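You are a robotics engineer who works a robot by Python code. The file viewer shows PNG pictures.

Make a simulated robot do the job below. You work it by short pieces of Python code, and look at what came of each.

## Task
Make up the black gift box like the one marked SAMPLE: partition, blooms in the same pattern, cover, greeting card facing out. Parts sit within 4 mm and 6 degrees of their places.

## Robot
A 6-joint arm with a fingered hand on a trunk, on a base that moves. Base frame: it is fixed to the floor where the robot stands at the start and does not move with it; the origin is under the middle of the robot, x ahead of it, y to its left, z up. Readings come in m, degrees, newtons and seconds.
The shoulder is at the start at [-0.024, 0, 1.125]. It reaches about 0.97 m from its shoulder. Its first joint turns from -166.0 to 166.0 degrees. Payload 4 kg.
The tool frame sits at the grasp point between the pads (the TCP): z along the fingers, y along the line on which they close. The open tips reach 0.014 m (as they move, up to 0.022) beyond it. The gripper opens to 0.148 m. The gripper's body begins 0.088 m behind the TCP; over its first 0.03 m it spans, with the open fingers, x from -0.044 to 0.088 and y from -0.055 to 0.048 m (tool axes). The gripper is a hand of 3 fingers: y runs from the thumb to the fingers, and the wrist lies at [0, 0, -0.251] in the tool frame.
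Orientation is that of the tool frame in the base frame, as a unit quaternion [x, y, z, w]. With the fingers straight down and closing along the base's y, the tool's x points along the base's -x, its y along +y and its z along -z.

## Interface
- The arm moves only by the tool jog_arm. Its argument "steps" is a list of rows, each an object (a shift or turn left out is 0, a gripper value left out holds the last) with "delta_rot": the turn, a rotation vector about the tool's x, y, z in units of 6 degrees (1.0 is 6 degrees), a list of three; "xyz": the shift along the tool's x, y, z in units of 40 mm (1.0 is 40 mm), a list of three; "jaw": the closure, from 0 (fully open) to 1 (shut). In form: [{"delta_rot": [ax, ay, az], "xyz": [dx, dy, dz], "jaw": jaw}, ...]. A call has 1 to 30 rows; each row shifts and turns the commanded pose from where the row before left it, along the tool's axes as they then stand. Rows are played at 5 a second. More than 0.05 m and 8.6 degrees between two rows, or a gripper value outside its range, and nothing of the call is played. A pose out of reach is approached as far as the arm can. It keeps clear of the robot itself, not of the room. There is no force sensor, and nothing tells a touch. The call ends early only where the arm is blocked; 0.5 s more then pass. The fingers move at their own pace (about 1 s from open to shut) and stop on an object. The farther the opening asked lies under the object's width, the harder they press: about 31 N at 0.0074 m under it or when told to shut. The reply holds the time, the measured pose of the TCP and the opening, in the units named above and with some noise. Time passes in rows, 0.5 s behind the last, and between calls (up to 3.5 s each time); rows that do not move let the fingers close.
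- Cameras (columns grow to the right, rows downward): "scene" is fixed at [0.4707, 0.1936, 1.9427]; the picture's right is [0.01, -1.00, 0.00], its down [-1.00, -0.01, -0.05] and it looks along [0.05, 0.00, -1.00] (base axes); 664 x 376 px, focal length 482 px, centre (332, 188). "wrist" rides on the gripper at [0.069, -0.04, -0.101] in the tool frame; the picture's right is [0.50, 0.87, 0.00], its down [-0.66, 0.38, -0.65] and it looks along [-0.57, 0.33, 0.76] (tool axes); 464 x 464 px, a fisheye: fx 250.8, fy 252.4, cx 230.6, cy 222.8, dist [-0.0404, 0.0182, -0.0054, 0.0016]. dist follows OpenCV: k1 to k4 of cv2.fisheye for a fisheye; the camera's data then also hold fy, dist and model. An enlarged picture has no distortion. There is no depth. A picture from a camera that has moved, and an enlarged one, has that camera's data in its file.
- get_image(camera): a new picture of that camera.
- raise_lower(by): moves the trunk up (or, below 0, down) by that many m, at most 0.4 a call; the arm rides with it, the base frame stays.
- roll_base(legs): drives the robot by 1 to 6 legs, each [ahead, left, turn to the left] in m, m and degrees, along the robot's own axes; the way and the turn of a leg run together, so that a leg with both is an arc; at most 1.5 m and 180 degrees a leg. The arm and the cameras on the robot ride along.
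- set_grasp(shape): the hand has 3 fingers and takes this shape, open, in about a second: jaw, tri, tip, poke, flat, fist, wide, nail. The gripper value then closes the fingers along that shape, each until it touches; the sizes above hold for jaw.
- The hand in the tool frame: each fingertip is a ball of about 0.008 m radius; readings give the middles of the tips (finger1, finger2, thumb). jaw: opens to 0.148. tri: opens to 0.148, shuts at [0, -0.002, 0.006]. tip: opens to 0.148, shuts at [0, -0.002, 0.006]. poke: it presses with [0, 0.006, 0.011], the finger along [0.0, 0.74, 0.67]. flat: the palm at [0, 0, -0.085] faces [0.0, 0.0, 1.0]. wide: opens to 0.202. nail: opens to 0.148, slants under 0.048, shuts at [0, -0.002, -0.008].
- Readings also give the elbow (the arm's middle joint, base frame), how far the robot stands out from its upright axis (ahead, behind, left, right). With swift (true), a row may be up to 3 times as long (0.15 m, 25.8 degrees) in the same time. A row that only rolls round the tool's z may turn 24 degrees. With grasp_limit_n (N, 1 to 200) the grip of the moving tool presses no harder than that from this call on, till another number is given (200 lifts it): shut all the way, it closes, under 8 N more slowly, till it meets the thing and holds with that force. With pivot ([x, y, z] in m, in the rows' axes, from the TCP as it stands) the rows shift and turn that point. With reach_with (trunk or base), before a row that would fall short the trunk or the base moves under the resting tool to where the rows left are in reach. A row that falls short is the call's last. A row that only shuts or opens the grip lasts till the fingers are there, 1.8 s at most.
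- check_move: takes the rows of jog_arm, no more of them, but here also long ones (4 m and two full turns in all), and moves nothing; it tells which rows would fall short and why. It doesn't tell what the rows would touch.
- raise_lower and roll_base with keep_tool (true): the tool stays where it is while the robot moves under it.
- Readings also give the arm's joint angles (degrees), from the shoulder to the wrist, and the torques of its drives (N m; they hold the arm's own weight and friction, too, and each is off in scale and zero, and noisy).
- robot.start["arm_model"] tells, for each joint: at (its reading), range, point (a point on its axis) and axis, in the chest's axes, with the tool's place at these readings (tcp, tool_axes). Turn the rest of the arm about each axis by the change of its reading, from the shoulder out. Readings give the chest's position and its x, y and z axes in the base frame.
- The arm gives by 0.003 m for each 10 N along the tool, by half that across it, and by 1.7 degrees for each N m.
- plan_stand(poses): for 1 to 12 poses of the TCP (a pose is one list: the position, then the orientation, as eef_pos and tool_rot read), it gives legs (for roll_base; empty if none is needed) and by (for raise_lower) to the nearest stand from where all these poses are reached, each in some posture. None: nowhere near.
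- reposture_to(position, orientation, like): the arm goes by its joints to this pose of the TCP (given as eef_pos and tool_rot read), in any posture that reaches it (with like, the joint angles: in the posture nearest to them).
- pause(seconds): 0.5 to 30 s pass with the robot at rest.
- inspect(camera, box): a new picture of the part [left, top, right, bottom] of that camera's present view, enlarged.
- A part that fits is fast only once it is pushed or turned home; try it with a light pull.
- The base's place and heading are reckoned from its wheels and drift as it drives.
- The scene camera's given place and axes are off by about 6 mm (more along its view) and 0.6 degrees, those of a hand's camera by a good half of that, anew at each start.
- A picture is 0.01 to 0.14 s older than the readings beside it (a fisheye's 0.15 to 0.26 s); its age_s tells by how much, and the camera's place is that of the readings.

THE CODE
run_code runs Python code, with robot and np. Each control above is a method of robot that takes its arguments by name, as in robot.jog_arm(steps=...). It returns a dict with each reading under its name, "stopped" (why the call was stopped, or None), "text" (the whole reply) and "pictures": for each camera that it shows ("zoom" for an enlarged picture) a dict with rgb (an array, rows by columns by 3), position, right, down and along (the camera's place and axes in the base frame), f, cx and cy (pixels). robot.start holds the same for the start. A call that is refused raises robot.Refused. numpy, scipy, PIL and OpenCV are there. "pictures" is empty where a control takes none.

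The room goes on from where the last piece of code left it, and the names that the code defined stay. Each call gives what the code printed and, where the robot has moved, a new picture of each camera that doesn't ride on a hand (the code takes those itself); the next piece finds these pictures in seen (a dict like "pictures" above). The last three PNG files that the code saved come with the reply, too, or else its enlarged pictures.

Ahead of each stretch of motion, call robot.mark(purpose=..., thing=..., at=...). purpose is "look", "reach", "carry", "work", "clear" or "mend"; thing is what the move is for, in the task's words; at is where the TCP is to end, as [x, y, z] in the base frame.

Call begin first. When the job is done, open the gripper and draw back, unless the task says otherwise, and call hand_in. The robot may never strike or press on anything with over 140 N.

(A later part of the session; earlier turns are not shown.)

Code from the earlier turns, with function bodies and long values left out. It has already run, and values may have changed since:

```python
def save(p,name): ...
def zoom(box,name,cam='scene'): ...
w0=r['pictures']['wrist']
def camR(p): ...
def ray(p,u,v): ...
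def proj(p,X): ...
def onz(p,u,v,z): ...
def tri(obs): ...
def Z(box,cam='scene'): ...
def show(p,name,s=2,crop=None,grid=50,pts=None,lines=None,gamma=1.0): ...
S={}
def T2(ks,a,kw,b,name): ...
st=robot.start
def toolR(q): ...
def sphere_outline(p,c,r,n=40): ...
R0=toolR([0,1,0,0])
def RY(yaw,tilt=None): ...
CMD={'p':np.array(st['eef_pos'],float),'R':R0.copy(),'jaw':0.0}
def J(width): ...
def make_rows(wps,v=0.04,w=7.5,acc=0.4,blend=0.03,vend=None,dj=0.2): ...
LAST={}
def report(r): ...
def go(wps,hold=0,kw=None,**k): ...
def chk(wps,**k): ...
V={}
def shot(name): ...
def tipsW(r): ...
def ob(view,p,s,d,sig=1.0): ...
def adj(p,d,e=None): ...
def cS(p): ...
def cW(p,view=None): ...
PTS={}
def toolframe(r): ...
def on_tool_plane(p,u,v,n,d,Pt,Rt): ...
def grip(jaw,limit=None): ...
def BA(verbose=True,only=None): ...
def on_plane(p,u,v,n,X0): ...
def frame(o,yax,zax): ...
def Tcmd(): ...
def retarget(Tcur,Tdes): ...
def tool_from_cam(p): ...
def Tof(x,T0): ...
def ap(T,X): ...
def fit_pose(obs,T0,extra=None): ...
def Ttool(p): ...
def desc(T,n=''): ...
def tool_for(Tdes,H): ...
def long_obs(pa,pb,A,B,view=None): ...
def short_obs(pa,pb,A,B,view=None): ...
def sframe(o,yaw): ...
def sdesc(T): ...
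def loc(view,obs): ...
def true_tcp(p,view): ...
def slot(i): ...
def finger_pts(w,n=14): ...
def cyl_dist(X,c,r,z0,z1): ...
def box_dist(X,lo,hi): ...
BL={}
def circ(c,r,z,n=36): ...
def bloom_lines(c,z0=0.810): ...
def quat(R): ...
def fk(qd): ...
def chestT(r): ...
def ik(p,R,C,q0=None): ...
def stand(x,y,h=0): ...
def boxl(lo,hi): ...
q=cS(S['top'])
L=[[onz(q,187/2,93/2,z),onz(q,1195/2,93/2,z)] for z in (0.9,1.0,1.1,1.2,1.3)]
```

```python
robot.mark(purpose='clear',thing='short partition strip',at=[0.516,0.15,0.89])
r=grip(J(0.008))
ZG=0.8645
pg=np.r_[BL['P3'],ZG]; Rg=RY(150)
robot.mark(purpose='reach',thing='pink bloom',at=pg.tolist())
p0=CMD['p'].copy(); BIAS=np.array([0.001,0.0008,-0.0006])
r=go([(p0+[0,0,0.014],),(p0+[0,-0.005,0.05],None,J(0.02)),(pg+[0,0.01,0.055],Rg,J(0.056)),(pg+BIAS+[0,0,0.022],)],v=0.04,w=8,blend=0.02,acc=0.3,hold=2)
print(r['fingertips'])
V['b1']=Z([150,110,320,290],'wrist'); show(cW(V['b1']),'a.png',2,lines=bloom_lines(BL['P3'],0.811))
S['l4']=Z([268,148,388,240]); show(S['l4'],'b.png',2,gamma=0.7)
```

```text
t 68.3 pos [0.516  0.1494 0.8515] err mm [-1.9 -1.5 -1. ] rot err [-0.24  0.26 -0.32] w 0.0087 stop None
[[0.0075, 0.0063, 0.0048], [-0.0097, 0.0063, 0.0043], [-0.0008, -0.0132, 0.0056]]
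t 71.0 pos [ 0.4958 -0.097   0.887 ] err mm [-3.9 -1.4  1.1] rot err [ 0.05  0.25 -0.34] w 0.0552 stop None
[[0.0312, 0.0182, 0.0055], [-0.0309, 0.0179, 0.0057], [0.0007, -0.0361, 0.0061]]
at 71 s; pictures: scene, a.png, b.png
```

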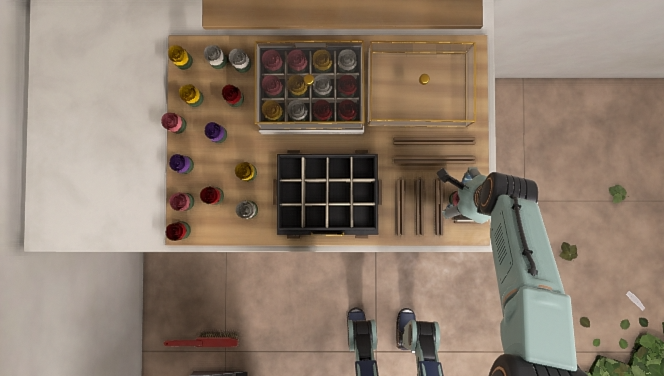

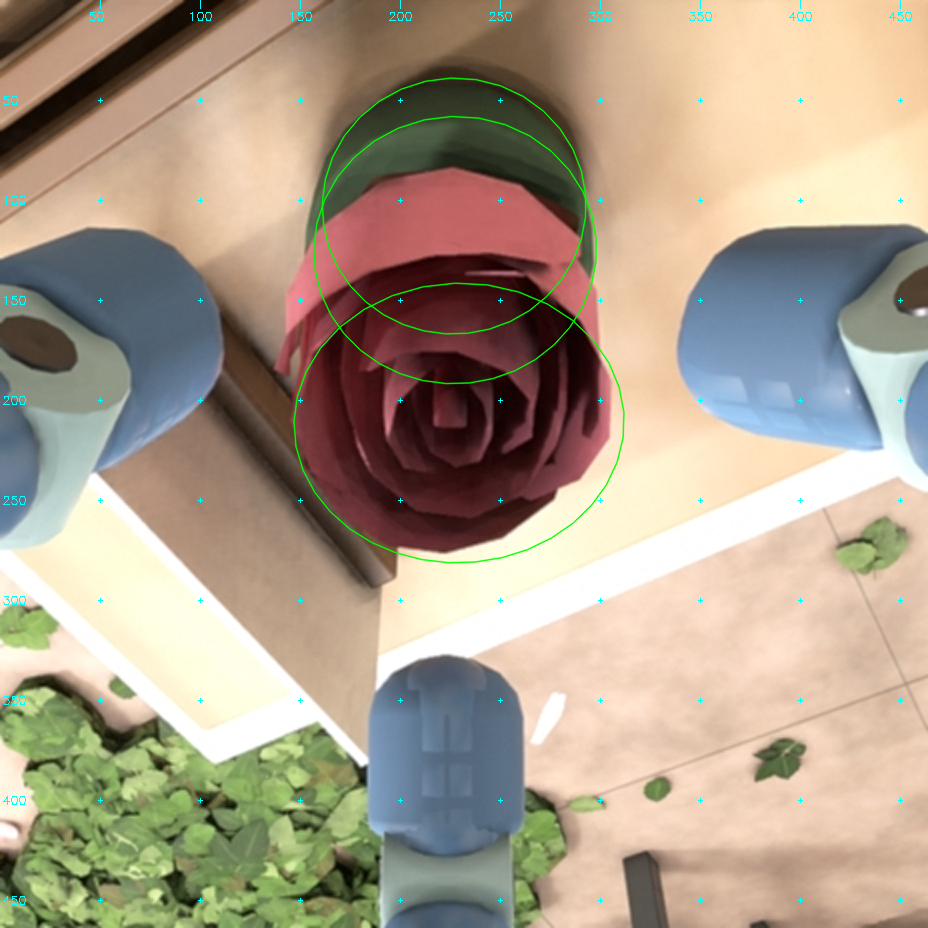

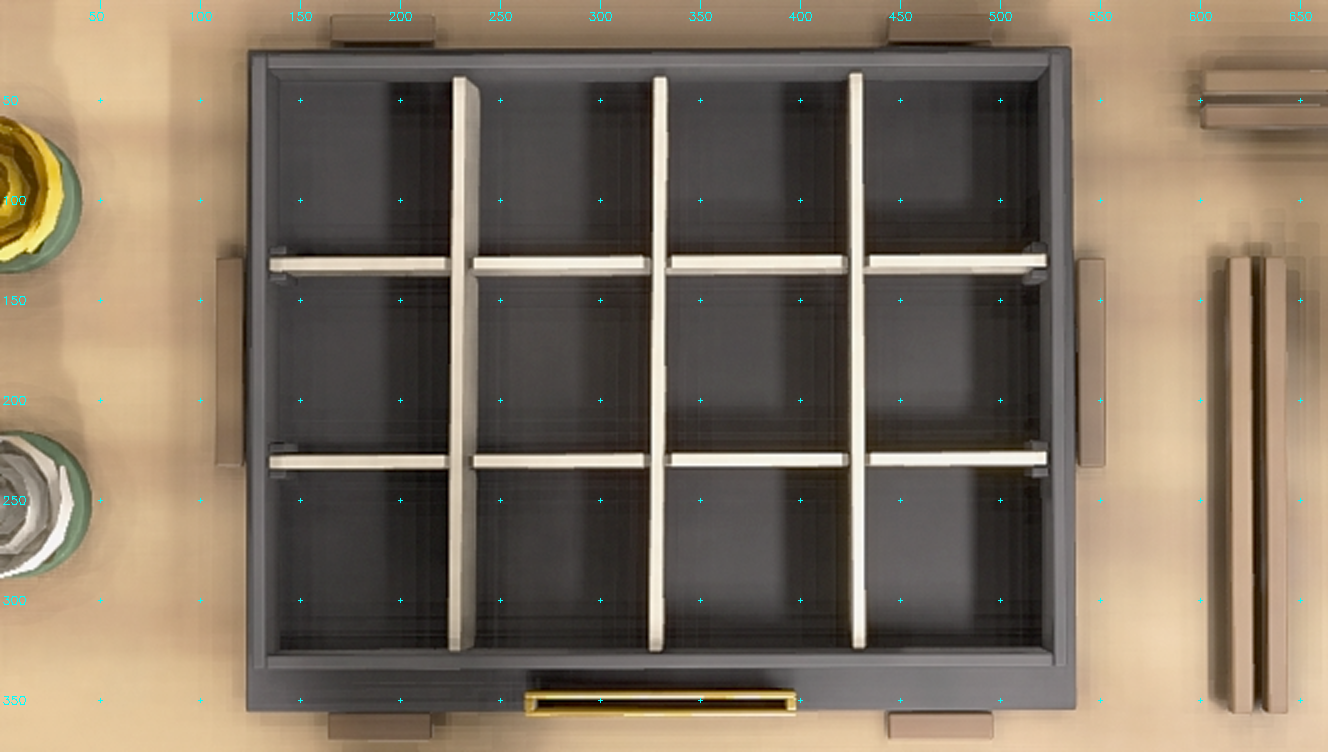

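```python
ZG=0.8637
q=cS(S['l4']); cor=np.array([onz(q,u/2,v/2,0.8534) for u,v in ((253,55),(1064,53),(1068,666),(252,668))]); print(cor)
BC=cor.mean(0)[:2]; e=(cor[0]+cor[3]-cor[1]-cor[2])[:2]; e2=(cor[0]+cor[1]-cor[2]-cor[3])[:2]
byaw=(np.degrees(np.arctan2(e[1],e[0]))-90+np.degrees(np.arctan2(e2[1],e2[0])))/2; print(BC,byaw)
def cell(i,j):
    "i: 0 near..2 far; j: 0 left..3 right"
    a=np.radians(byaw); x=(i-1)*0.055; y=(1.5-j)*0.055
    return BC+np.array([x*np.cos(a)-y*np.sin(a),x*np.sin(a)+y*np.cos(a)])
def meas(): return np.array(LAST['eef_pos'])
d=np.r_[BL['P3']+[0,0.0004],ZG]-meas(); p0=CMD['p'].copy()
r=go([(p0+d*[1,1,0.4],),(p0+d,)],v=0.015,acc=0.5)
r=grip(1.0,6)
V['b2']=Z([150,110,320,290],'wrist'); show(cW(V['b2']),'a.png',2,lines=bloom_lines(BL['P3'],0.811))
```

```text
[[0.5953 0.3213 0.8534]
 [0.5983 0.0964 0.8534]
 [0.4289 0.094  0.8534]
 [0.4257 0.3188 0.8534]]
[0.5121 0.2076] 0.7919260344403327
t 72.0 pos [ 0.5003 -0.0956  0.863 ] err mm [-2.2 -1.1  0.4] rot err [-0.09  0.33 -0.34] w 0.0552 stop None
t 73.3 pos [ 0.5003 -0.0959  0.8631] err mm [-2.2 -1.4  0.5] rot err [-0.06  0.22 -0.34] w 0.0376 stop None
[[0.0232, 0.0135, 0.0063], [-0.025, 0.0156, 0.0059], [-0.0003, -0.0253, 0.0057]]
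at 73 s; pictures: scene, a.png
```

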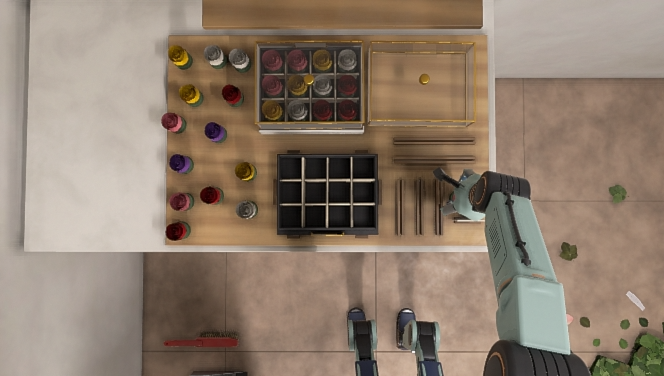

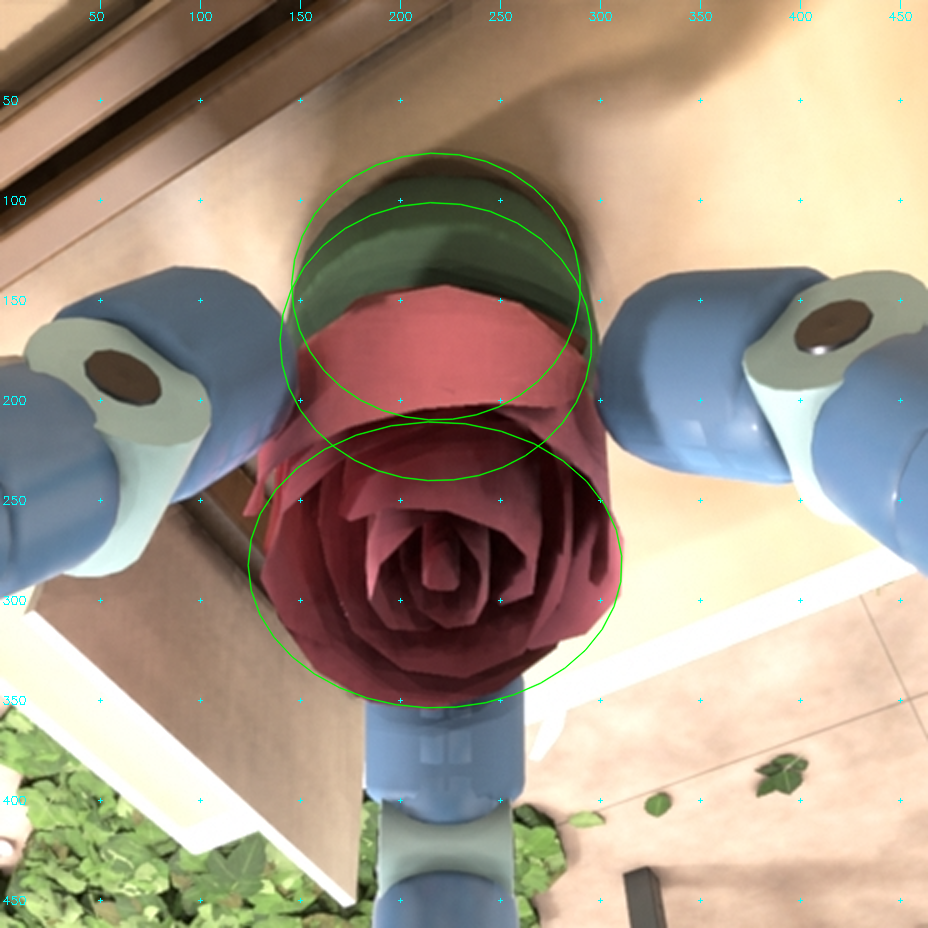

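```python
def held_centre(r):
    P=np.array(r['fingertips'])[:,:2]; A=2*(P[1:]-P[0]); b=(P[1:]**2).sum(1)-(P[0]**2).sum(); return np.r_[np.linalg.solve(A,b),0]
off=held_centre(r); print(off)
c=cell(0,3); print(c)
tgt=np.r_[c,0.911]-CMD['R']@off
robot.mark(purpose='carry',thing='pink bloom into the near right cell',at=[tgt[0],tgt[1],0.869])
p0=CMD['p'].copy(); BIAS=np.array([0.0018,0.001,-0.0005])
r=go([(p0+[0,0,0.06],),(tgt+BIAS+[0,0,0.014],),(tgt+BIAS,)],v=0.035,blend=0.025,acc=0.3,hold=2)
print(r['fingertips'],held_centre(r))
def cell_lines(z=0.85):
    L=[]
    for i in range(3):
        for j in range(4):
            c=cell(i,j); a=np.radians(byaw); Rz=np.array([[np.cos(a),-np.sin(a)],[np.sin(a),np.cos(a)]])
            L.append([np.r_[c+Rz@np.array(s)*0.0275,z] for s in ((1,1),(1,-1),(-1,-1),(-1,1),(1,1))])
    return L
def held_lines(r,dz=0.0522):
    P,R=toolframe(r); o=held_centre(r); a=np.linspace(0,2*np.pi,36)
    return [(np.c_[o[0]+rr*np.cos(a),o[1]+rr*np.sin(a),np.full(36,z)])@R.T+P for rr,z in ((0.021,dz),(0.021,dz-0.016),(0.019,dz-0.059))]
V['b3']=Z([110,60,360,310],'wrist'); show(cW(V['b3']),'a.png',2.5,lines=cell_lines()+held_lines(r),gamma=0.7)
V['b3w']=shot('b3w'); show(cW(V['b3w']),'b.png',2.5,gamma=0.7)
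```

```text
[-0.0015  0.0019  0.    ]
[0.4582 0.1244]
t 76.1 pos [0.4607 0.1262 0.9128] err mm [ 0.4 -1.5  2.3] rot err [-0.14  0.08  0.27] w 0.0373 stop None
[[0.022, 0.0144, 0.0057], [-0.025, 0.0156, 0.0059], [-0.0003, -0.0253, 0.0057]] [-0.0018  0.0017  0.    ]
at 76 s; pictures: scene, a.png, b.png
```

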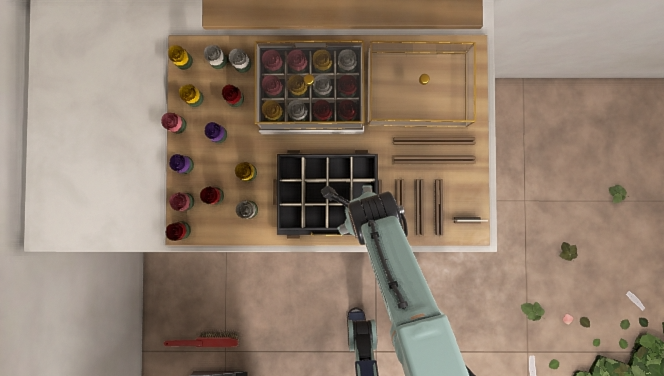

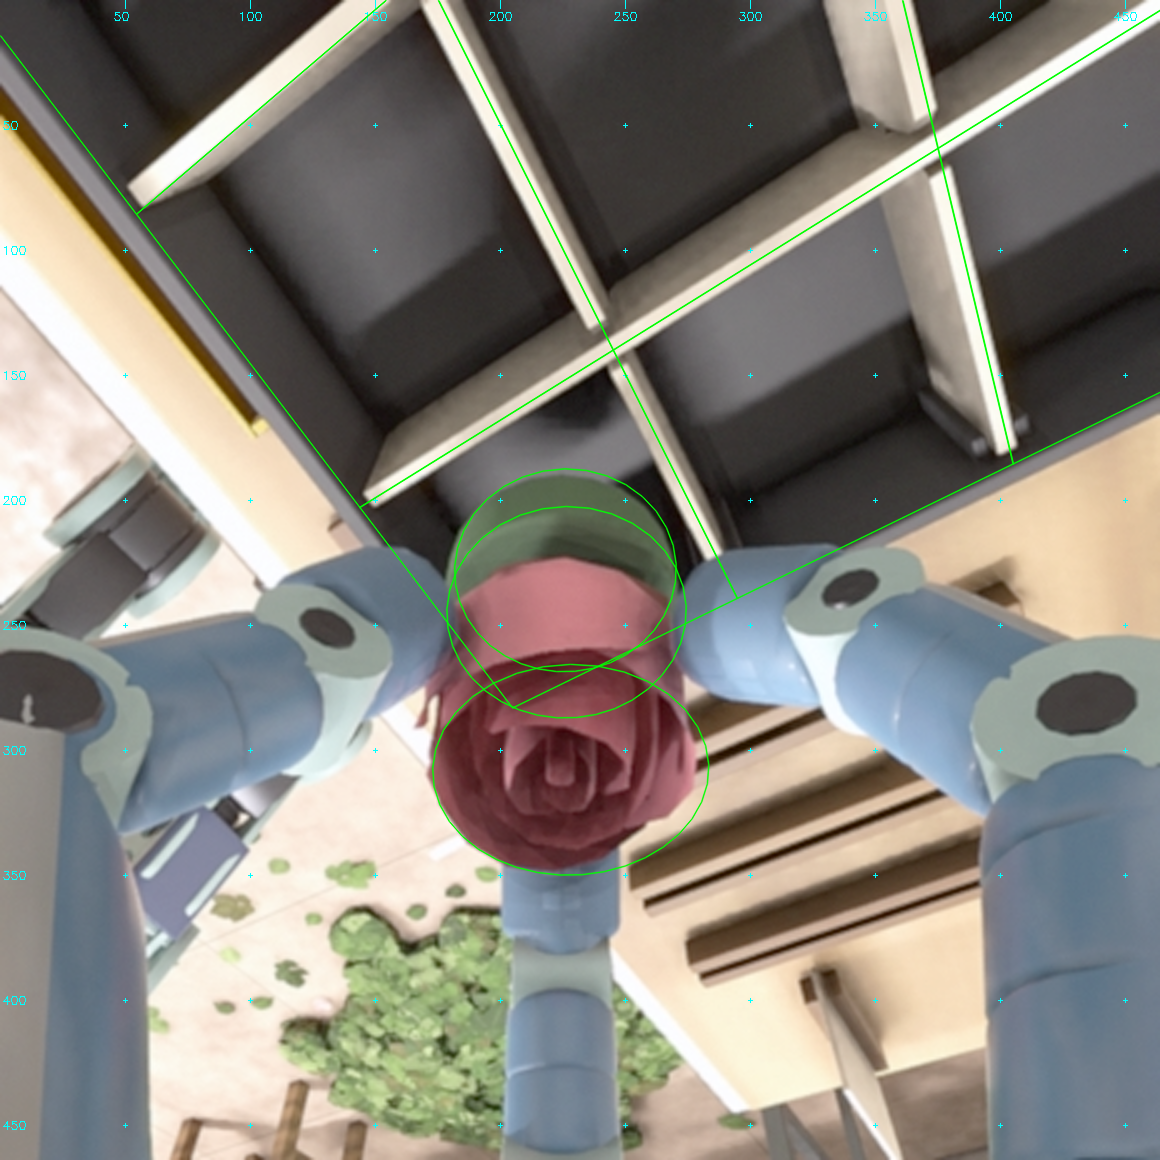

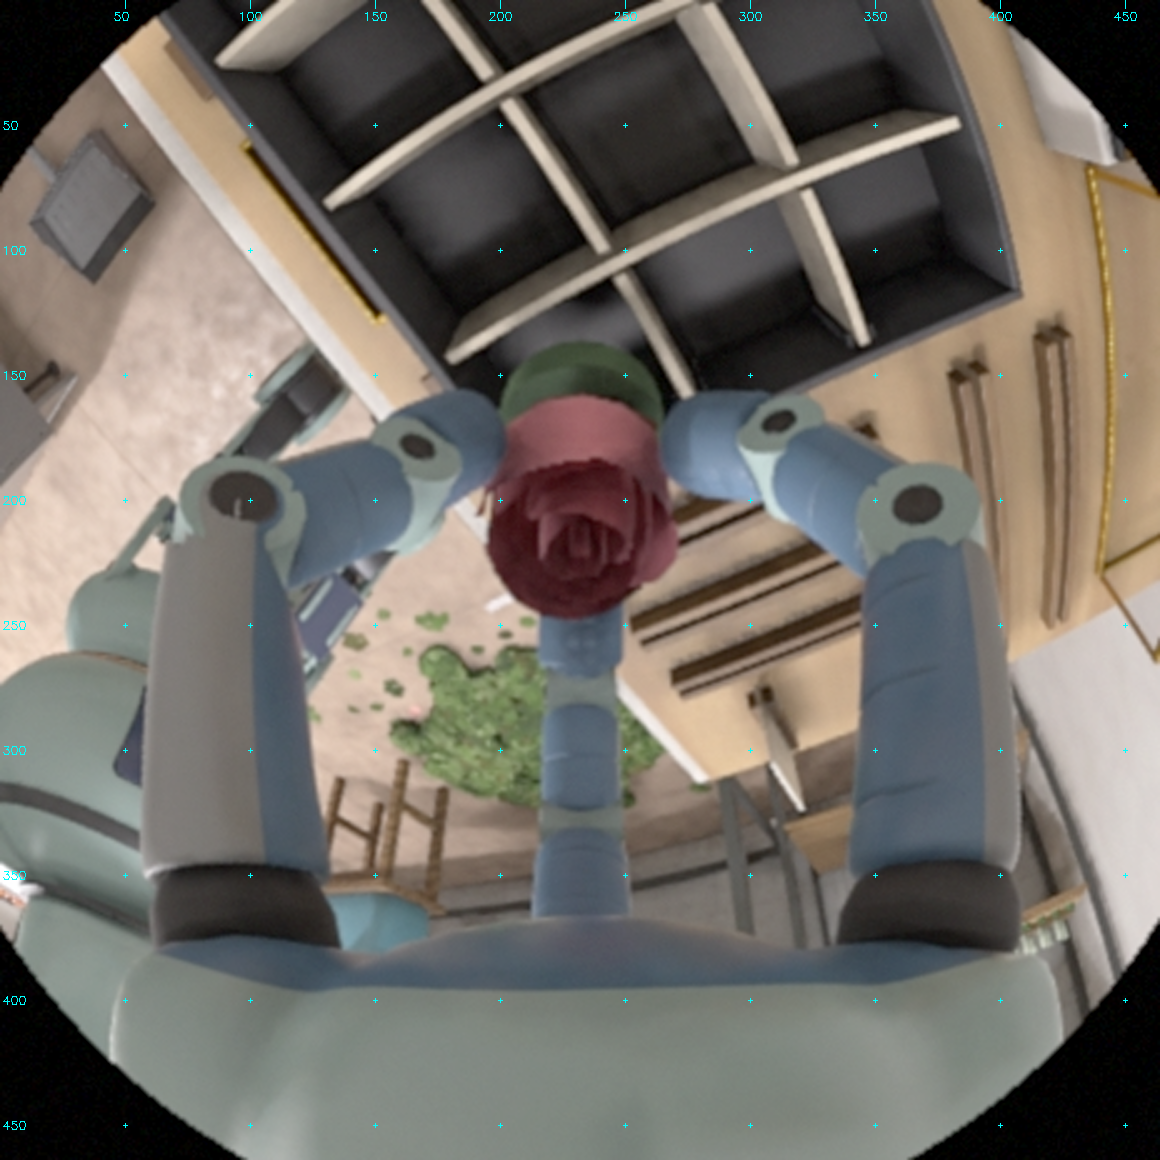

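```python
def place_down(c,ztcp,corr=(0,0)):
    off=held_centre(LAST); tgt=np.r_[c+np.array(corr),ztcp]-CMD['R']@off
    d=tgt-meas(); p0=CMD['p'].copy(); print('descend by',d)
    return go([(p0+d*[1,1,0.2],),(p0+d,)],v=0.016,acc=0.34,blend=0.005)
r=place_down(cell(0,3),0.8680)
print(r['joint torques'])
robot.mark(purpose='clear',thing='pink bloom',at=[0.46,0.126,0.92])
r=grip(J(0.052))
V['b4']=Z([110,60,360,310],'wrist'); show(cW(V['b4']),'a.png',2,lines=cell_lines()+bloom_lines(cell(0,3),0.816),gamma=0.7)
Rct=R0.T@camR(w0); oc=R0.T@(w0['position']-np.array(st['eef_pos']))
def virt(P,R):
    q=dict(w0); Rc=R@Rct; q.update(position=np.array(P)+R@oc,right=Rc[:,0],down=Rc[:,1],along=Rc[:,2]); return q
qs=cS(S['top'])
for P,psi,tl in (((0.45,0.14,1.10),90,0),((0.45,0.14,1.12),100,0),((0.47,0.14,1.03),90,25),((0.47,0.14,1.05),90,20),((0.47,0.14,1.0),100,30)):
    q=virt(P,RY(psi,[0,-tl,0])); print(P,psi,tl)
    for z in (1.08,1.14,1.2):
        uv=proj(q,[onz(qs,187/2,93/2,z),onz(qs,700/2,93/2,z),onz(qs,1195/2,93/2,z)]); print('  ',z,np.round(uv).ravel(),np.round(np.hypot(*(uv-[232,232]).T)))
```

```text
descend by [-0.0017  0.0005 -0.0448]
t 77.6 pos [0.4577 0.1265 0.8697] err mm [-0.9 -1.8  4. ] rot err [-0.25  0.05  0.27] w 0.0385 stop None
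[0.02, -17.85, 1.06, -4.49, -0.14, 0.02, -0.04]
t 78.9 pos [0.458  0.127  0.8686] err mm [-0.6 -1.3  2.9] rot err [-0.25  0.05  0.27] w 0.0526 stop None
[[0.0301, 0.0173, 0.0053], [-0.029, 0.0154, 0.0053], [-0.0002, -0.0338, 0.0057]]
(0.45, 0.14, 1.1) 90 0
   1.08 [562. 165. 456. 287. 340. 361.] [336. 231. 168.]
   1.14 [587. 192. 471. 319. 346. 388.] [358. 254. 193.]
   1.2 [617. 227. 486. 359. 352. 419.] [385. 284. 222.]
(0.45, 0.14, 1.12) 100 0
   1.08 [566. 106. 478. 248. 373. 339.] [358. 247. 177.]
   1.14 [597. 127. 496. 278. 381. 365.] [380. 268. 199.]
   1.2 [636. 158. 516. 317. 388. 395.] [411. 296. 226.]
(0.47, 0.14, 1.03) 90 25
   1.08 [525. 126. 429. 243. 323. 325.] [312. 197. 130.]
   1.14 [551. 158. 450. 276. 338. 351.] [328. 222. 159.]
   1.2 [577. 198. 469. 314. 354. 380.] [347. 251. 191.]
(0.47, 0.14, 1.05) 90 20
   1.08 [530. 129. 432. 248. 324. 329.] [315. 201. 134.]
   1.14 [556. 160. 452. 281. 337. 356.] [332. 225. 162.]
   1.2 [583. 199. 471. 319. 351. 386.] [353. 255. 194.]
(0.47, 0.14, 1.0) 100 30
   1.08 [532.  79. 452. 216. 357. 312.] [337. 221. 148.]
   1.14 [565. 111. 478. 248. 376. 336.] [354. 246. 177.]
   1.2 [598. 150. 502. 284. 395. 363.] [375. 275. 209.]
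at 79 s; pictures: scene, a.png
```

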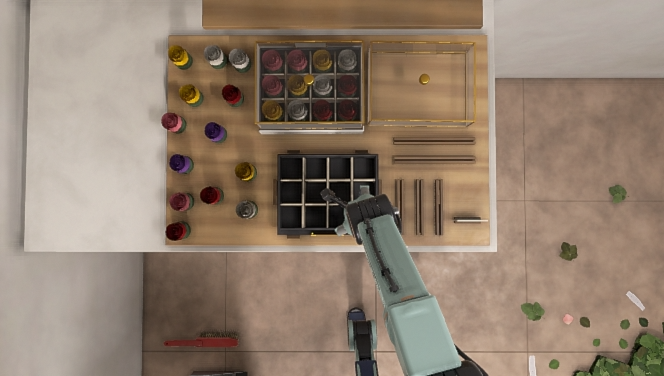

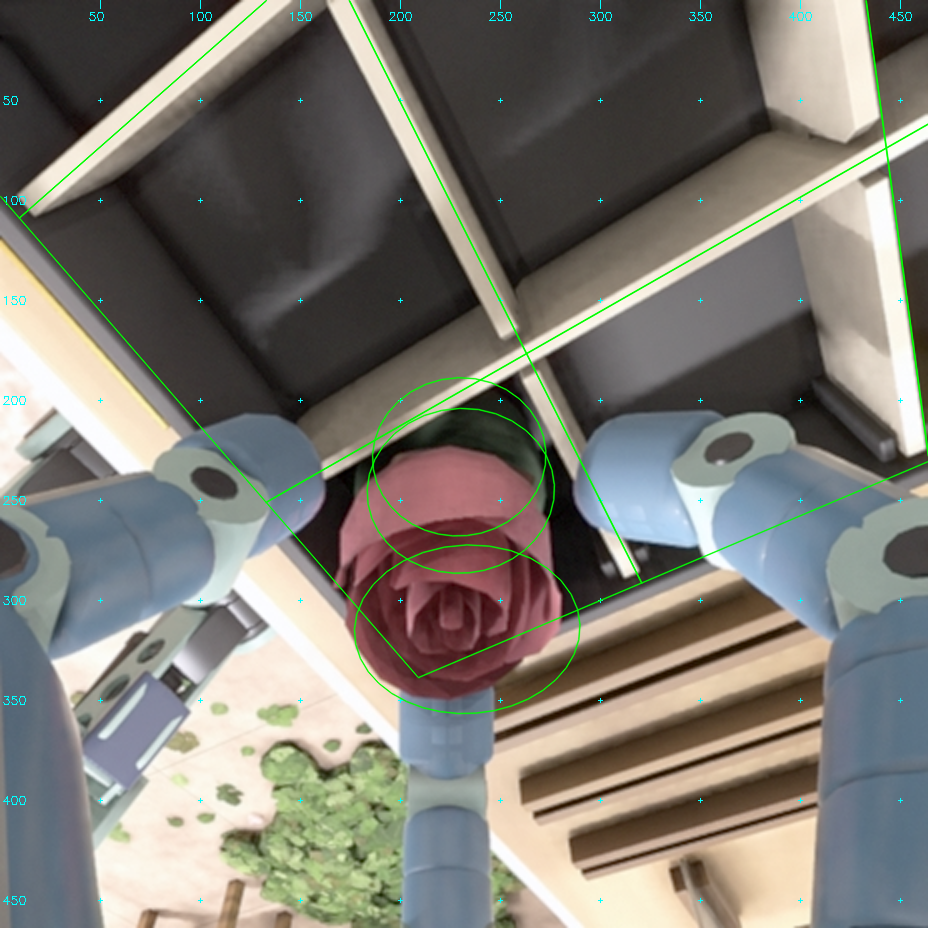

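```python
p0=CMD['p'].copy()
robot.mark(purpose='look',thing='upper shelf over the cover and far blooms',at=[0.46,0.14,1.05])
wp=[(p0+[0,0,0.04],),((0.46,0.14,1.05),RY(82,[0,-20,0]),J(0.056))]
r=go(wp,v=0.04,w=8,blend=0.02,acc=0.4,hold=1)
w=shot('shelf'); L=[[onz(qs,187/2,93/2,z),onz(qs,1195/2,93/2,z)] for z in (1.05,1.1,1.15,1.2,1.25)]
show(cW(w),'a.png',2.5,lines=L)
S['l5']=Z([268,148,388,240]); show(cS(S['l5']),'b.png',2,gamma=0.7,lines=bloom_lines(cell(0,3),0.816))
```

```text
t 81.8 pos [0.4591 0.1391 1.0512] err mm [-0.9 -0.9  1.2] rot err [ 0.03  0.01 -0.09] w 0.0546 stop None
at 82 s; pictures: scene, a.png, b.png
```

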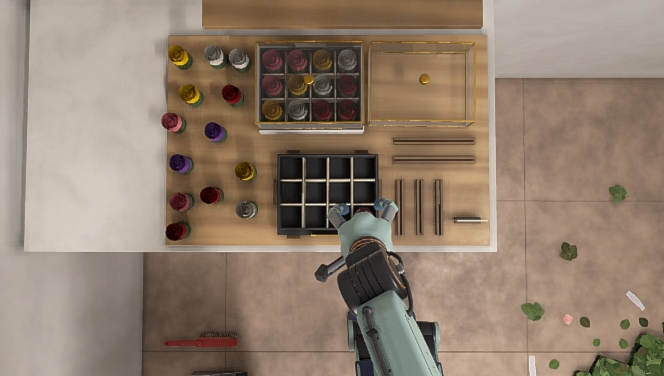

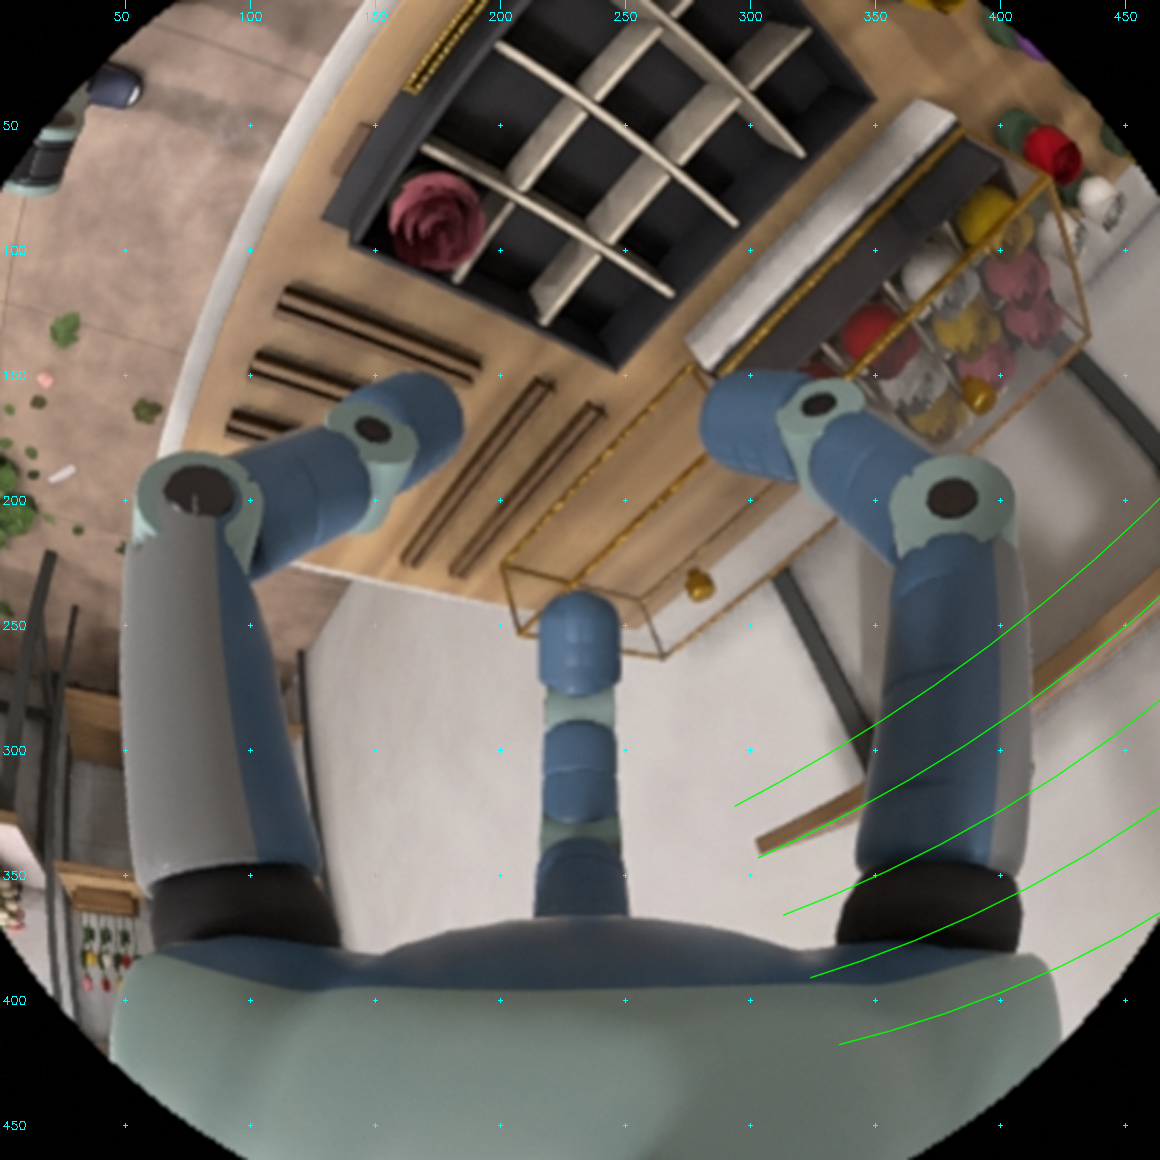

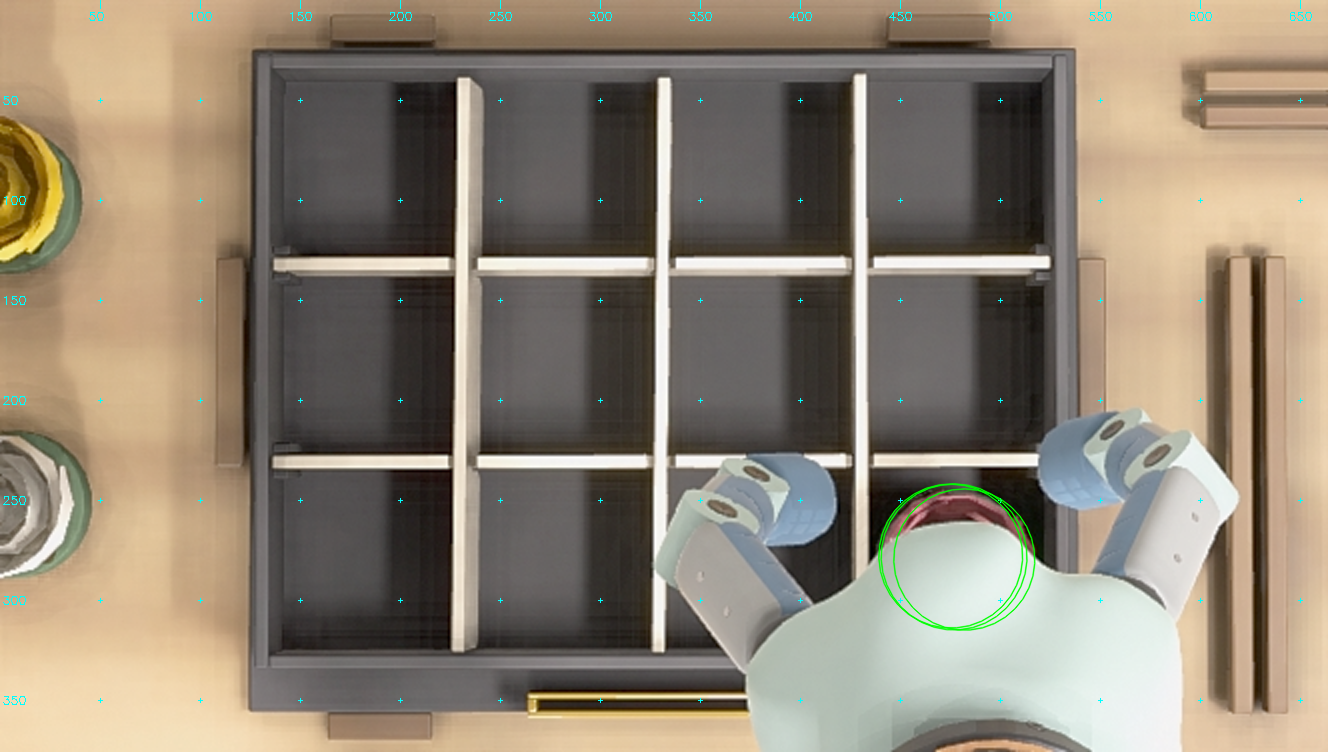

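```python
V['sh']=Z([280,280,370,370],'wrist'); 
q=cW(V['shelf']); print(tri([(q,760/2.5,853/2.5),(qs,1195/2,93/2)]),tri([(q,756/2.5,840/2.5),(qs,1186/2,103/2)]))
S['arm']=Z([290,190,430,340]); P,R=toolframe(LAST); a=np.linspace(0,2*np.pi,36)
L=[np.c_[rr*np.cos(a),rr*np.sin(a),np.full(36,-z)]@R.T+P for rr,z in ((0.05,0.11),(0.04,0.16),(0.04,0.2))]+[sphere_outline(cS(S['arm']),P-0.251*R[:,2],0.055)]
show(cS(S['arm']),'a.png',3,crop=(140,0,520,376),lines=L,gamma=0.7)
Pt,Rt=tool_from_cam(V['p6a']); 
L=[np.c_[rr*np.cos(a),rr*np.sin(a),np.full(36,-z)]@Rt.T+Pt for rr,z in ((0.05,0.11),(0.04,0.16),(0.04,0.2))]+[sphere_outline(cS(S['p6z']),Pt-0.251*Rt[:,2],0.055)]
show(cS(S['p6z']),'b.png',2,lines=L,gamma=0.7)
Pt,Rt=tool_from_cam(V['h1']); 
L=[np.c_[rr*np.cos(a),rr*np.sin(a),np.full(36,-z)]@Rt.T+Pt for rr,z in ((0.05,0.11),(0.04,0.16),(0.04,0.2))]+[sphere_outline(cS(S['hand1']),Pt-0.251*Rt[:,2],0.055)]
show(cS(S['hand1']),'c.png',2,lines=L,gamma=0.7)
```

```text
(array([ 0.8027, -0.0678,  1.0969]), [0.0015, 0.0015]) (array([ 0.8018, -0.0665,  1.086 ]), [0.0016, 0.0016])
at 82 s; pictures: a.png, b.png, c.png
```

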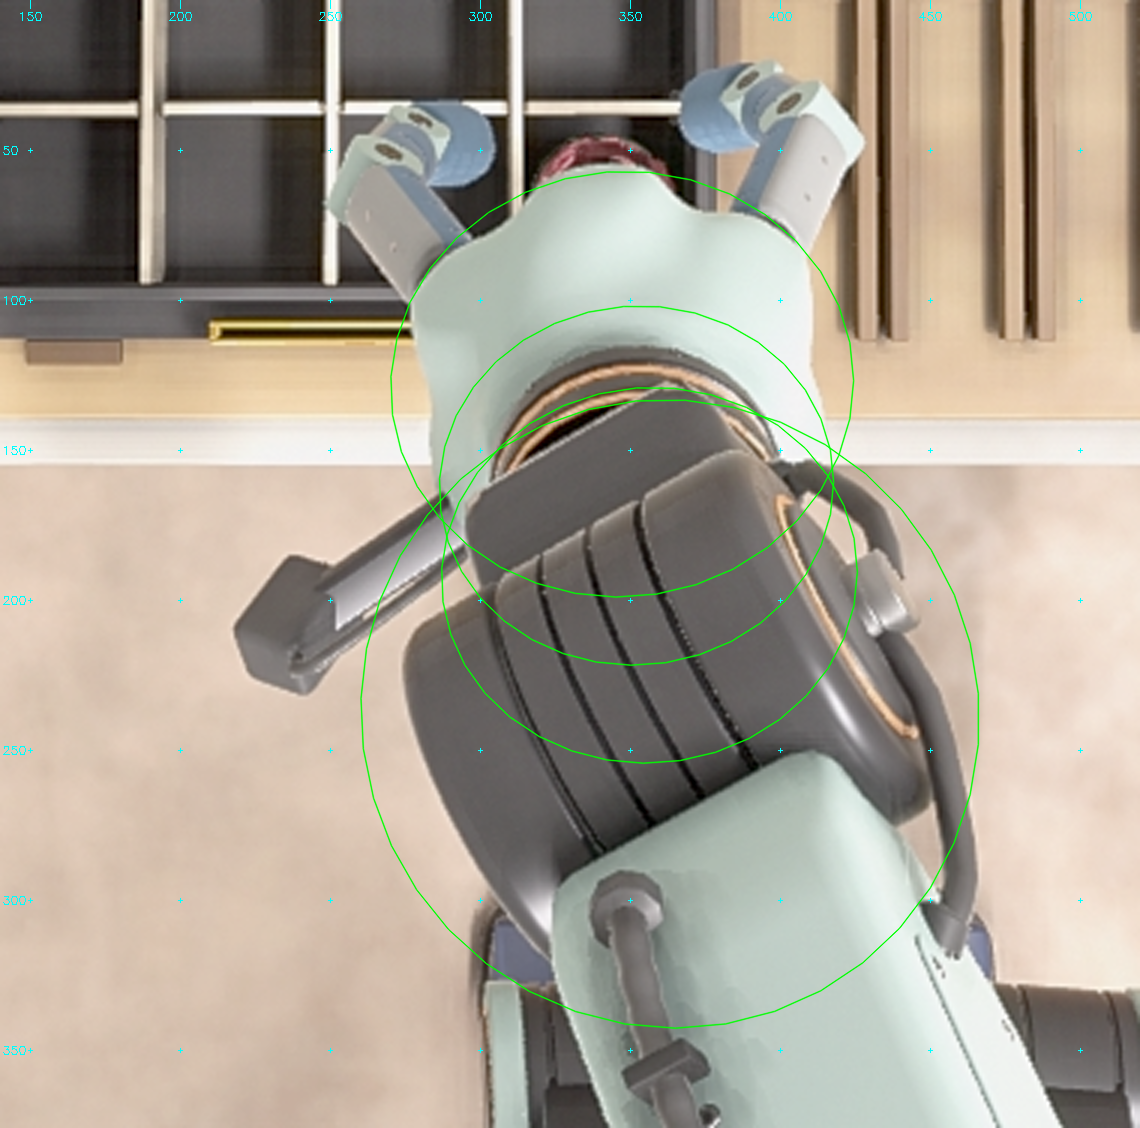

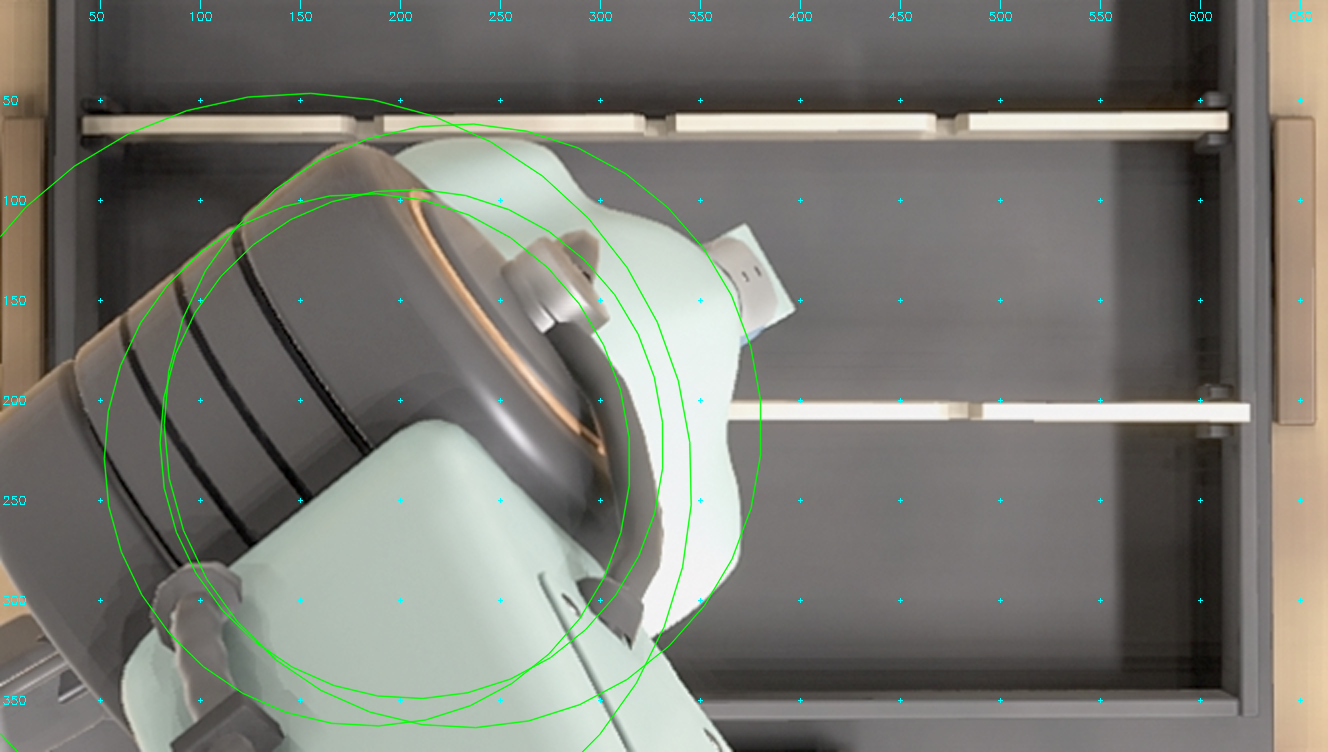

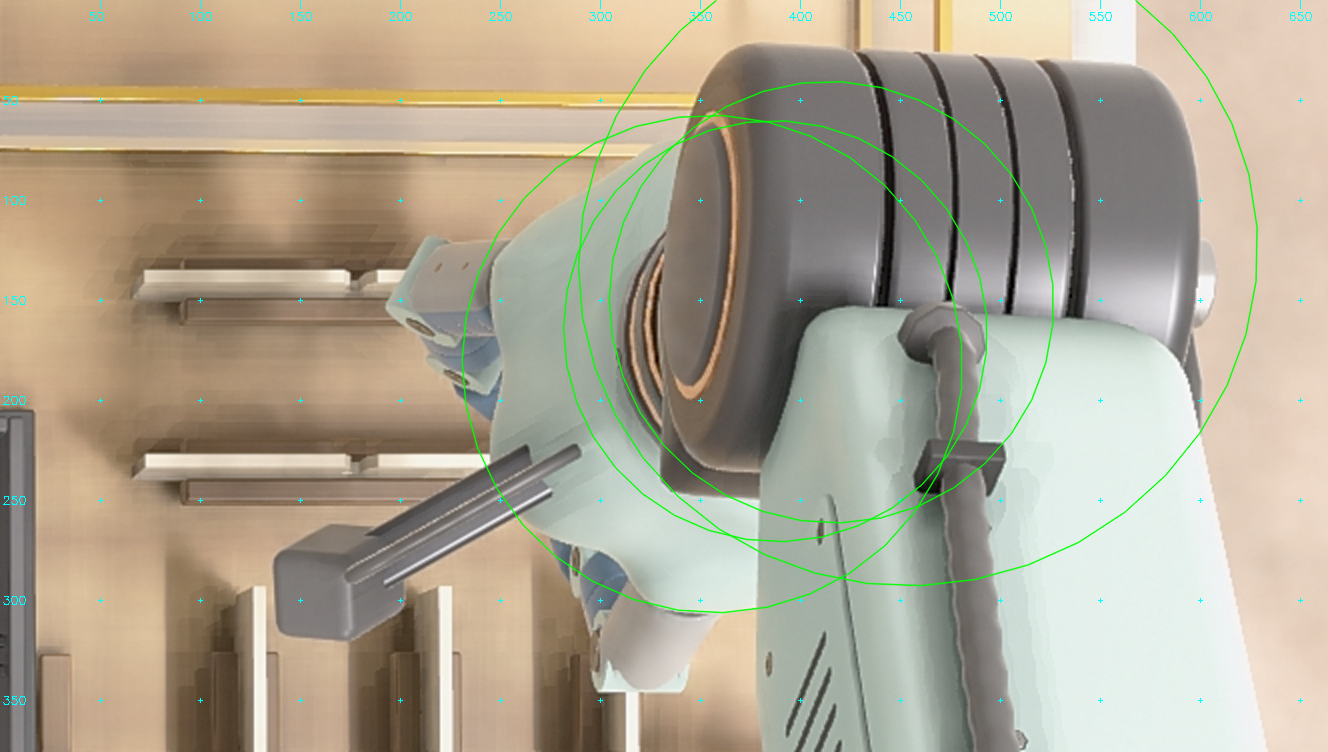

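```python
BC=BC+np.array([-0.0001,-0.0011])
def hand_pts(w):
    X,rad=finger_pts(w,10)
    ex=[[0,0,-z,r] for z,r in ((0.10,0.05),(0.12,0.048),(0.15,0.033),(0.18,0.038),(0.21,0.038),(0.251,0.042))]
    ex+=[[0.069*s,-0.04*s,-0.105-0.01*(1-s),0.02] for s in (1.05,0.8,0.6)]
    ex=np.array(ex); return np.r_[X,ex[:,:3]],np.r_[rad,ex[:,3]]
SAMPLE=((0.653,0.127,0.81),(0.842,0.369,0.922)); SHELF=((0.799,-0.07,1.084),(1.05,0.432,1.098))
def clearance(P,R,w,blooms,ztop=0.871,lifts=(0,0.008,0.016,0.03),detail=False,arm=True):
    X,rad=hand_pts(w); X=X@R.T+P; out={}
    W=P-0.251*R[:,2]; side=np.cross([0,0,1],W-np.array([STAND[0]-0.024,STAND[1],0])); side/=np.linalg.norm(side)
    X=np.r_[X,[W+side*0.02,W-side*0.025]]; rad=np.r_[rad,0.038,0.038]
    XX=np.concatenate([X+[0,0,l] for l in lifts]); rr=np.tile(rad,len(lifts))
    for k,c in blooms.items():
        if np.hypot(*(np.array(c)-P[:2]))<0.13: out[k]=(cyl_dist(XX,c,0.0205,0.81,ztop)-rr).min()
    out['sample']=(box_dist(XX,*SAMPLE)-rr).min(); out['shelf']=(box_dist(XX,*SHELF)-rr).min()
    return out if detail else min(out.values())
STAND=(0.15,0.36)
loose={k:v for k,v in BL.items() if k!='P3'}; placed={'P3':cell(0,3)}
SEQ=[('P1',(1,3)),('P2',(0,2)),('Y1',(2,3)),('Y3',(1,2)),('Y2',(0,1)),('W1',(2,2)),('W2',(1,1)),('R3',(2,1)),('W3',(0,0)),('R1',(1,0)),('R2',(2,0))]
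TILT={'Y2':[0,-7,0],'W2':[-8,-5,0],'W3':[-7,-16,0]}
lo=dict(loose); pl=dict(placed)
for k,ij in SEQ:
    c=lo.pop(k); tl=TILT.get(k)
    a=[clearance(np.r_[c,0.866],RY(s,tl),0.052,lo) for s in range(0,120,10)]
    b=[clearance(np.r_[cell(*ij),0.871],RY(s),0.048,pl,0.876) for s in range(0,120,10)]
    q,e=ik(np.r_[c,0.866],RY(60,tl),stand(*STAND)); q2,e2=ik(np.r_[cell(*ij),0.871],RY(60),stand(*STAND))
    print(k,ij,'pick',np.round(np.minimum(a,0.03)*1e3).astype(int),'place',np.round(np.minimum(b,0.03)*1e3).astype(int),np.round(q[[0,1,3,4,5]]),round(e,1),np.round(q2[[0,1,3,4,5]]),round(e2,1))
    pl[k]=cell(*ij)
```

```text
P1 (1, 3) pick [-2  3  9 10 12 16 10  3 -2 -5 -5 -4] place [ -2   5  12  18  11   4  -3  -9 -13 -13 -12  -9] [-27.  26. 125.  -9.  23.] 0.0 [ 32.  30. 115.   8.  29.] 0.0
P2 (0, 2) pick [26 24 19 12  5  1 -1  0  3  9 16 23] place [-13 -12  -9  -2   5  11   6   4   4  -3  -9 -13] [-21.  43.  86.  -4.  44.] 0.0 [ 29.  23. 129.  10.  21.] 0.0
Y1 (2, 3) pick [23 21 19 19 21 26 21 15 12 11 13 17] place [ -2   5  12  17  11   4  -3  -9 -13 -13 -12  -9] [ -4.  27. 119.  -1.  26.] 0.0 [ 28.  34. 105.   6.  35.] 0.0
Y3 (1, 2) pick [19 17 18 21 26 28 27 29 30 30 24 21] place [-13 -12  -9  -2   4   4  -3  -9 -13 -13 -12 -13] [-15.  49.  72.  -3.  52.] 0.0 [ 25.  27. 120.   7.  26.] 0.0
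Y2 (0, 1) pick [ 8  9 13 19 26 30 30 30 25 19 13  9] place [-13 -12  -9  -2   5  11   6   4   4  -3  -9 -13] [-16.  61.  47.  -5.  58.] 0.0 [ 21.  21. 134.   9.  18.] 0.0
W1 (2, 2) pick [26 30 30 30 28 21 15 11  9 10 14 19] place [-13 -12  -9  -2   4   4  -3  -9 -13 -13 -12 -13] [ -5.  21. 135.  -2.  16.] 0.0 [ 22.  31. 110.   5.  32.] 0.0
W2 (1, 1) pick [-11 -12 -10  -5   2   9  12  12  10   3  -3  -8] place [-13 -12  -9  -2   4   4  -3  -9 -13 -13 -12 -13] [-12.  61.  48. -12.  61.] 0.0 [ 18.  25. 124.   6.  24.] 0.0
R3 (2, 1) pick [-9 -8 -6 -2  4 11 16 11  4 -2 -6 -8] place [-13 -12  -9  -2   4   4  -3  -9 -13 -13 -12 -13] [-6. 46. 78. -1. 49.] 0.0 [ 16.  29. 114.   4.  30.] 0.0
W3 (0, 0) pick [-18 -17 -15 -11  -6  -2  -2  -2  -4 -10 -14 -17] place [-13 -12  -9  -2   5  11   6   4   4  -3  -9 -13] [ -8.  50.  72. -17.  37.] 0.0 [ 12.  20. 137.   6.  16.] 0.0
R1 (1, 0) pick [28 30 30 30 30 30 30 30 30 28 26 26] place [-13 -12  -9  -2   4   4  -3  -9 -13 -13 -12 -13] [-17.  24. 127.  -6.  21.] 0.0 [ 11.  24. 127.   4.  22.] 0.0
R2 (2, 0) pick [30 30 30 30 30 30 30 30 30 30 30 30] place [-13 -12  -9  -2   4   4  -3  -9 -13 -13 -12 -13] [-33.  22. 135. -14.  17.] 0.0 [  9.  28. 116.   3.  28.] 0.0
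at 82 s; pictures: none, as the robot has not moved
```

```python
for tx in (-7,-10,-13):
    for ty in (-14,-16,-18):
        best=max((( clearance(np.r_[BL['W3'],0.865],RY(s,[tx,ty,0]),0.05,{},lifts=(0,0.008)),s) for s in range(40,90,4)))
        print(tx,ty,best[1],{k:round(v*1e3,1) for k,v in clearance(np.r_[BL['W3'],0.865],RY(best[1],[tx,ty,0]),0.05,{},lifts=(0,0.008),detail=True).items()})
robot.mark(purpose='reach',thing='blooms on the left of the bench',at=[0.609,0.499,1.05])
r=robot.roll_base(legs=[[0.148,0.36,0.0]]); print(r['text']); LAST.clear(); LAST.update(r)
```

```text
-7 -14 76 {'sample': np.float64(-1.8), 'shelf': np.float64(-2.9)}
-7 -16 64 {'sample': np.float64(7.8), 'shelf': np.float64(4.3)}
-7 -18 60 {'sample': np.float64(8.6), 'shelf': np.float64(11.5)}
-10 -14 76 {'sample': np.float64(1.0), 'shelf': np.float64(0.9)}
-10 -16 64 {'sample': np.float64(10.6), 'shelf': np.float64(7.5)}
-10 -18 60 {'sample': np.float64(10.7), 'shelf': np.float64(14.3)}
-13 -14 76 {'sample': np.float64(4.0), 'shelf': np.float64(2.8)}
-13 -16 64 {'sample': np.float64(13.0), 'shelf': np.float64(10.6)}
-13 -18 64 {'sample': np.float64(13.0), 'shelf': np.float64(18.5)}
t: 85.8
eef_pos: [0.6093, 0.4982, 1.0524]
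tool_rot: [0.649, 0.741, 0.113, 0.132]
gripper_width: 0.0546
shape: jaw
fingertips: [[0.0315, 0.0178, 0.0063], [-0.0311, 0.0182, 0.0064], [0.0003, -0.0348, 0.0063]]
joint angles: [-20.6, 7.4, 0.0, 115.0, -17.4, 32.7, 25.3]
joint torques: [-0.07, -13.29, 0.96, -6.82, -0.25, -0.26, -0.02]
elbow: [0.251, 0.3916, 1.481]
trunk travel left (down, up): [-0.275, 0.042]
robot x, y, heading: [0.1457, 0.3592, -0.5]
stands out: [0.499, 0.278, 0.345, 0.26]
chest position: [0.0956, 0.3619, 1.1289]
chest axes: [[0.9912, -0.0051, -0.1323], [0.0051, 1.0, -0.0003], [0.1323, -0.0004, 0.9912]]
at 86 s; pictures: scene
```

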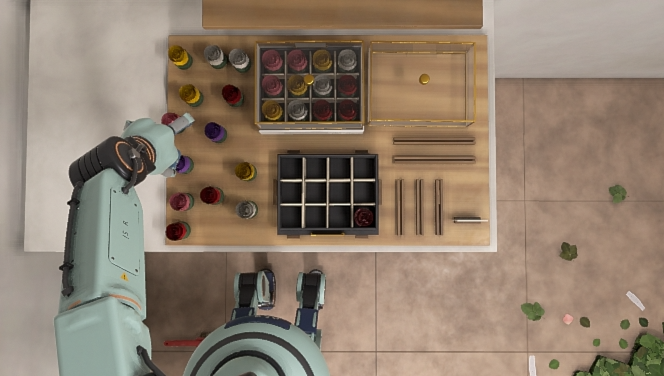

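```python
w=shot('m1')
q=cS(S['l5']); 
for n,(u,v) in dict(cFL=(257,55),cFR=(1068,55),cNR=(1071,666),cNL=(255,668)).items(): PTS[n]=onz(q,u/2,v/2,0.8534)
for n,(u,v) in dict(t1f=(464,77),t2f=(664,77),t3f=(859,74),t1n=(458,651),t2n=(658,652)).items(): PTS[n]=onz(q,u/2,v/2,0.8499)
cor=np.array([PTS[n] for n in ('cFL','cFR','cNR','cNL')]); print(cor.mean(0),BC)
L=cell_lines()+sum([bloom_lines(c,0.811) for c in loose.values()],[])
show(cW(w),'a.png',2.5,lines=L,gamma=0.8)
V['m1a']=Z([90,110,230,250],'wrist'); show(cW(V['m1a']),'b.png',2.5,pts=np.array([PTS[n] for n in 'cFL cFR cNR cNL t1f t2f t3f t1n t2n'.split()]),gamma=0.7)
V['m1b']=Z([200,10,400,170],'wrist'); show(cW(V['m1b']),'c.png',2.5,lines=L)
```

```text
[0.5119 0.2066 0.8534] [0.512  0.2065]
at 86 s; pictures: a.png, b.png, c.png
```

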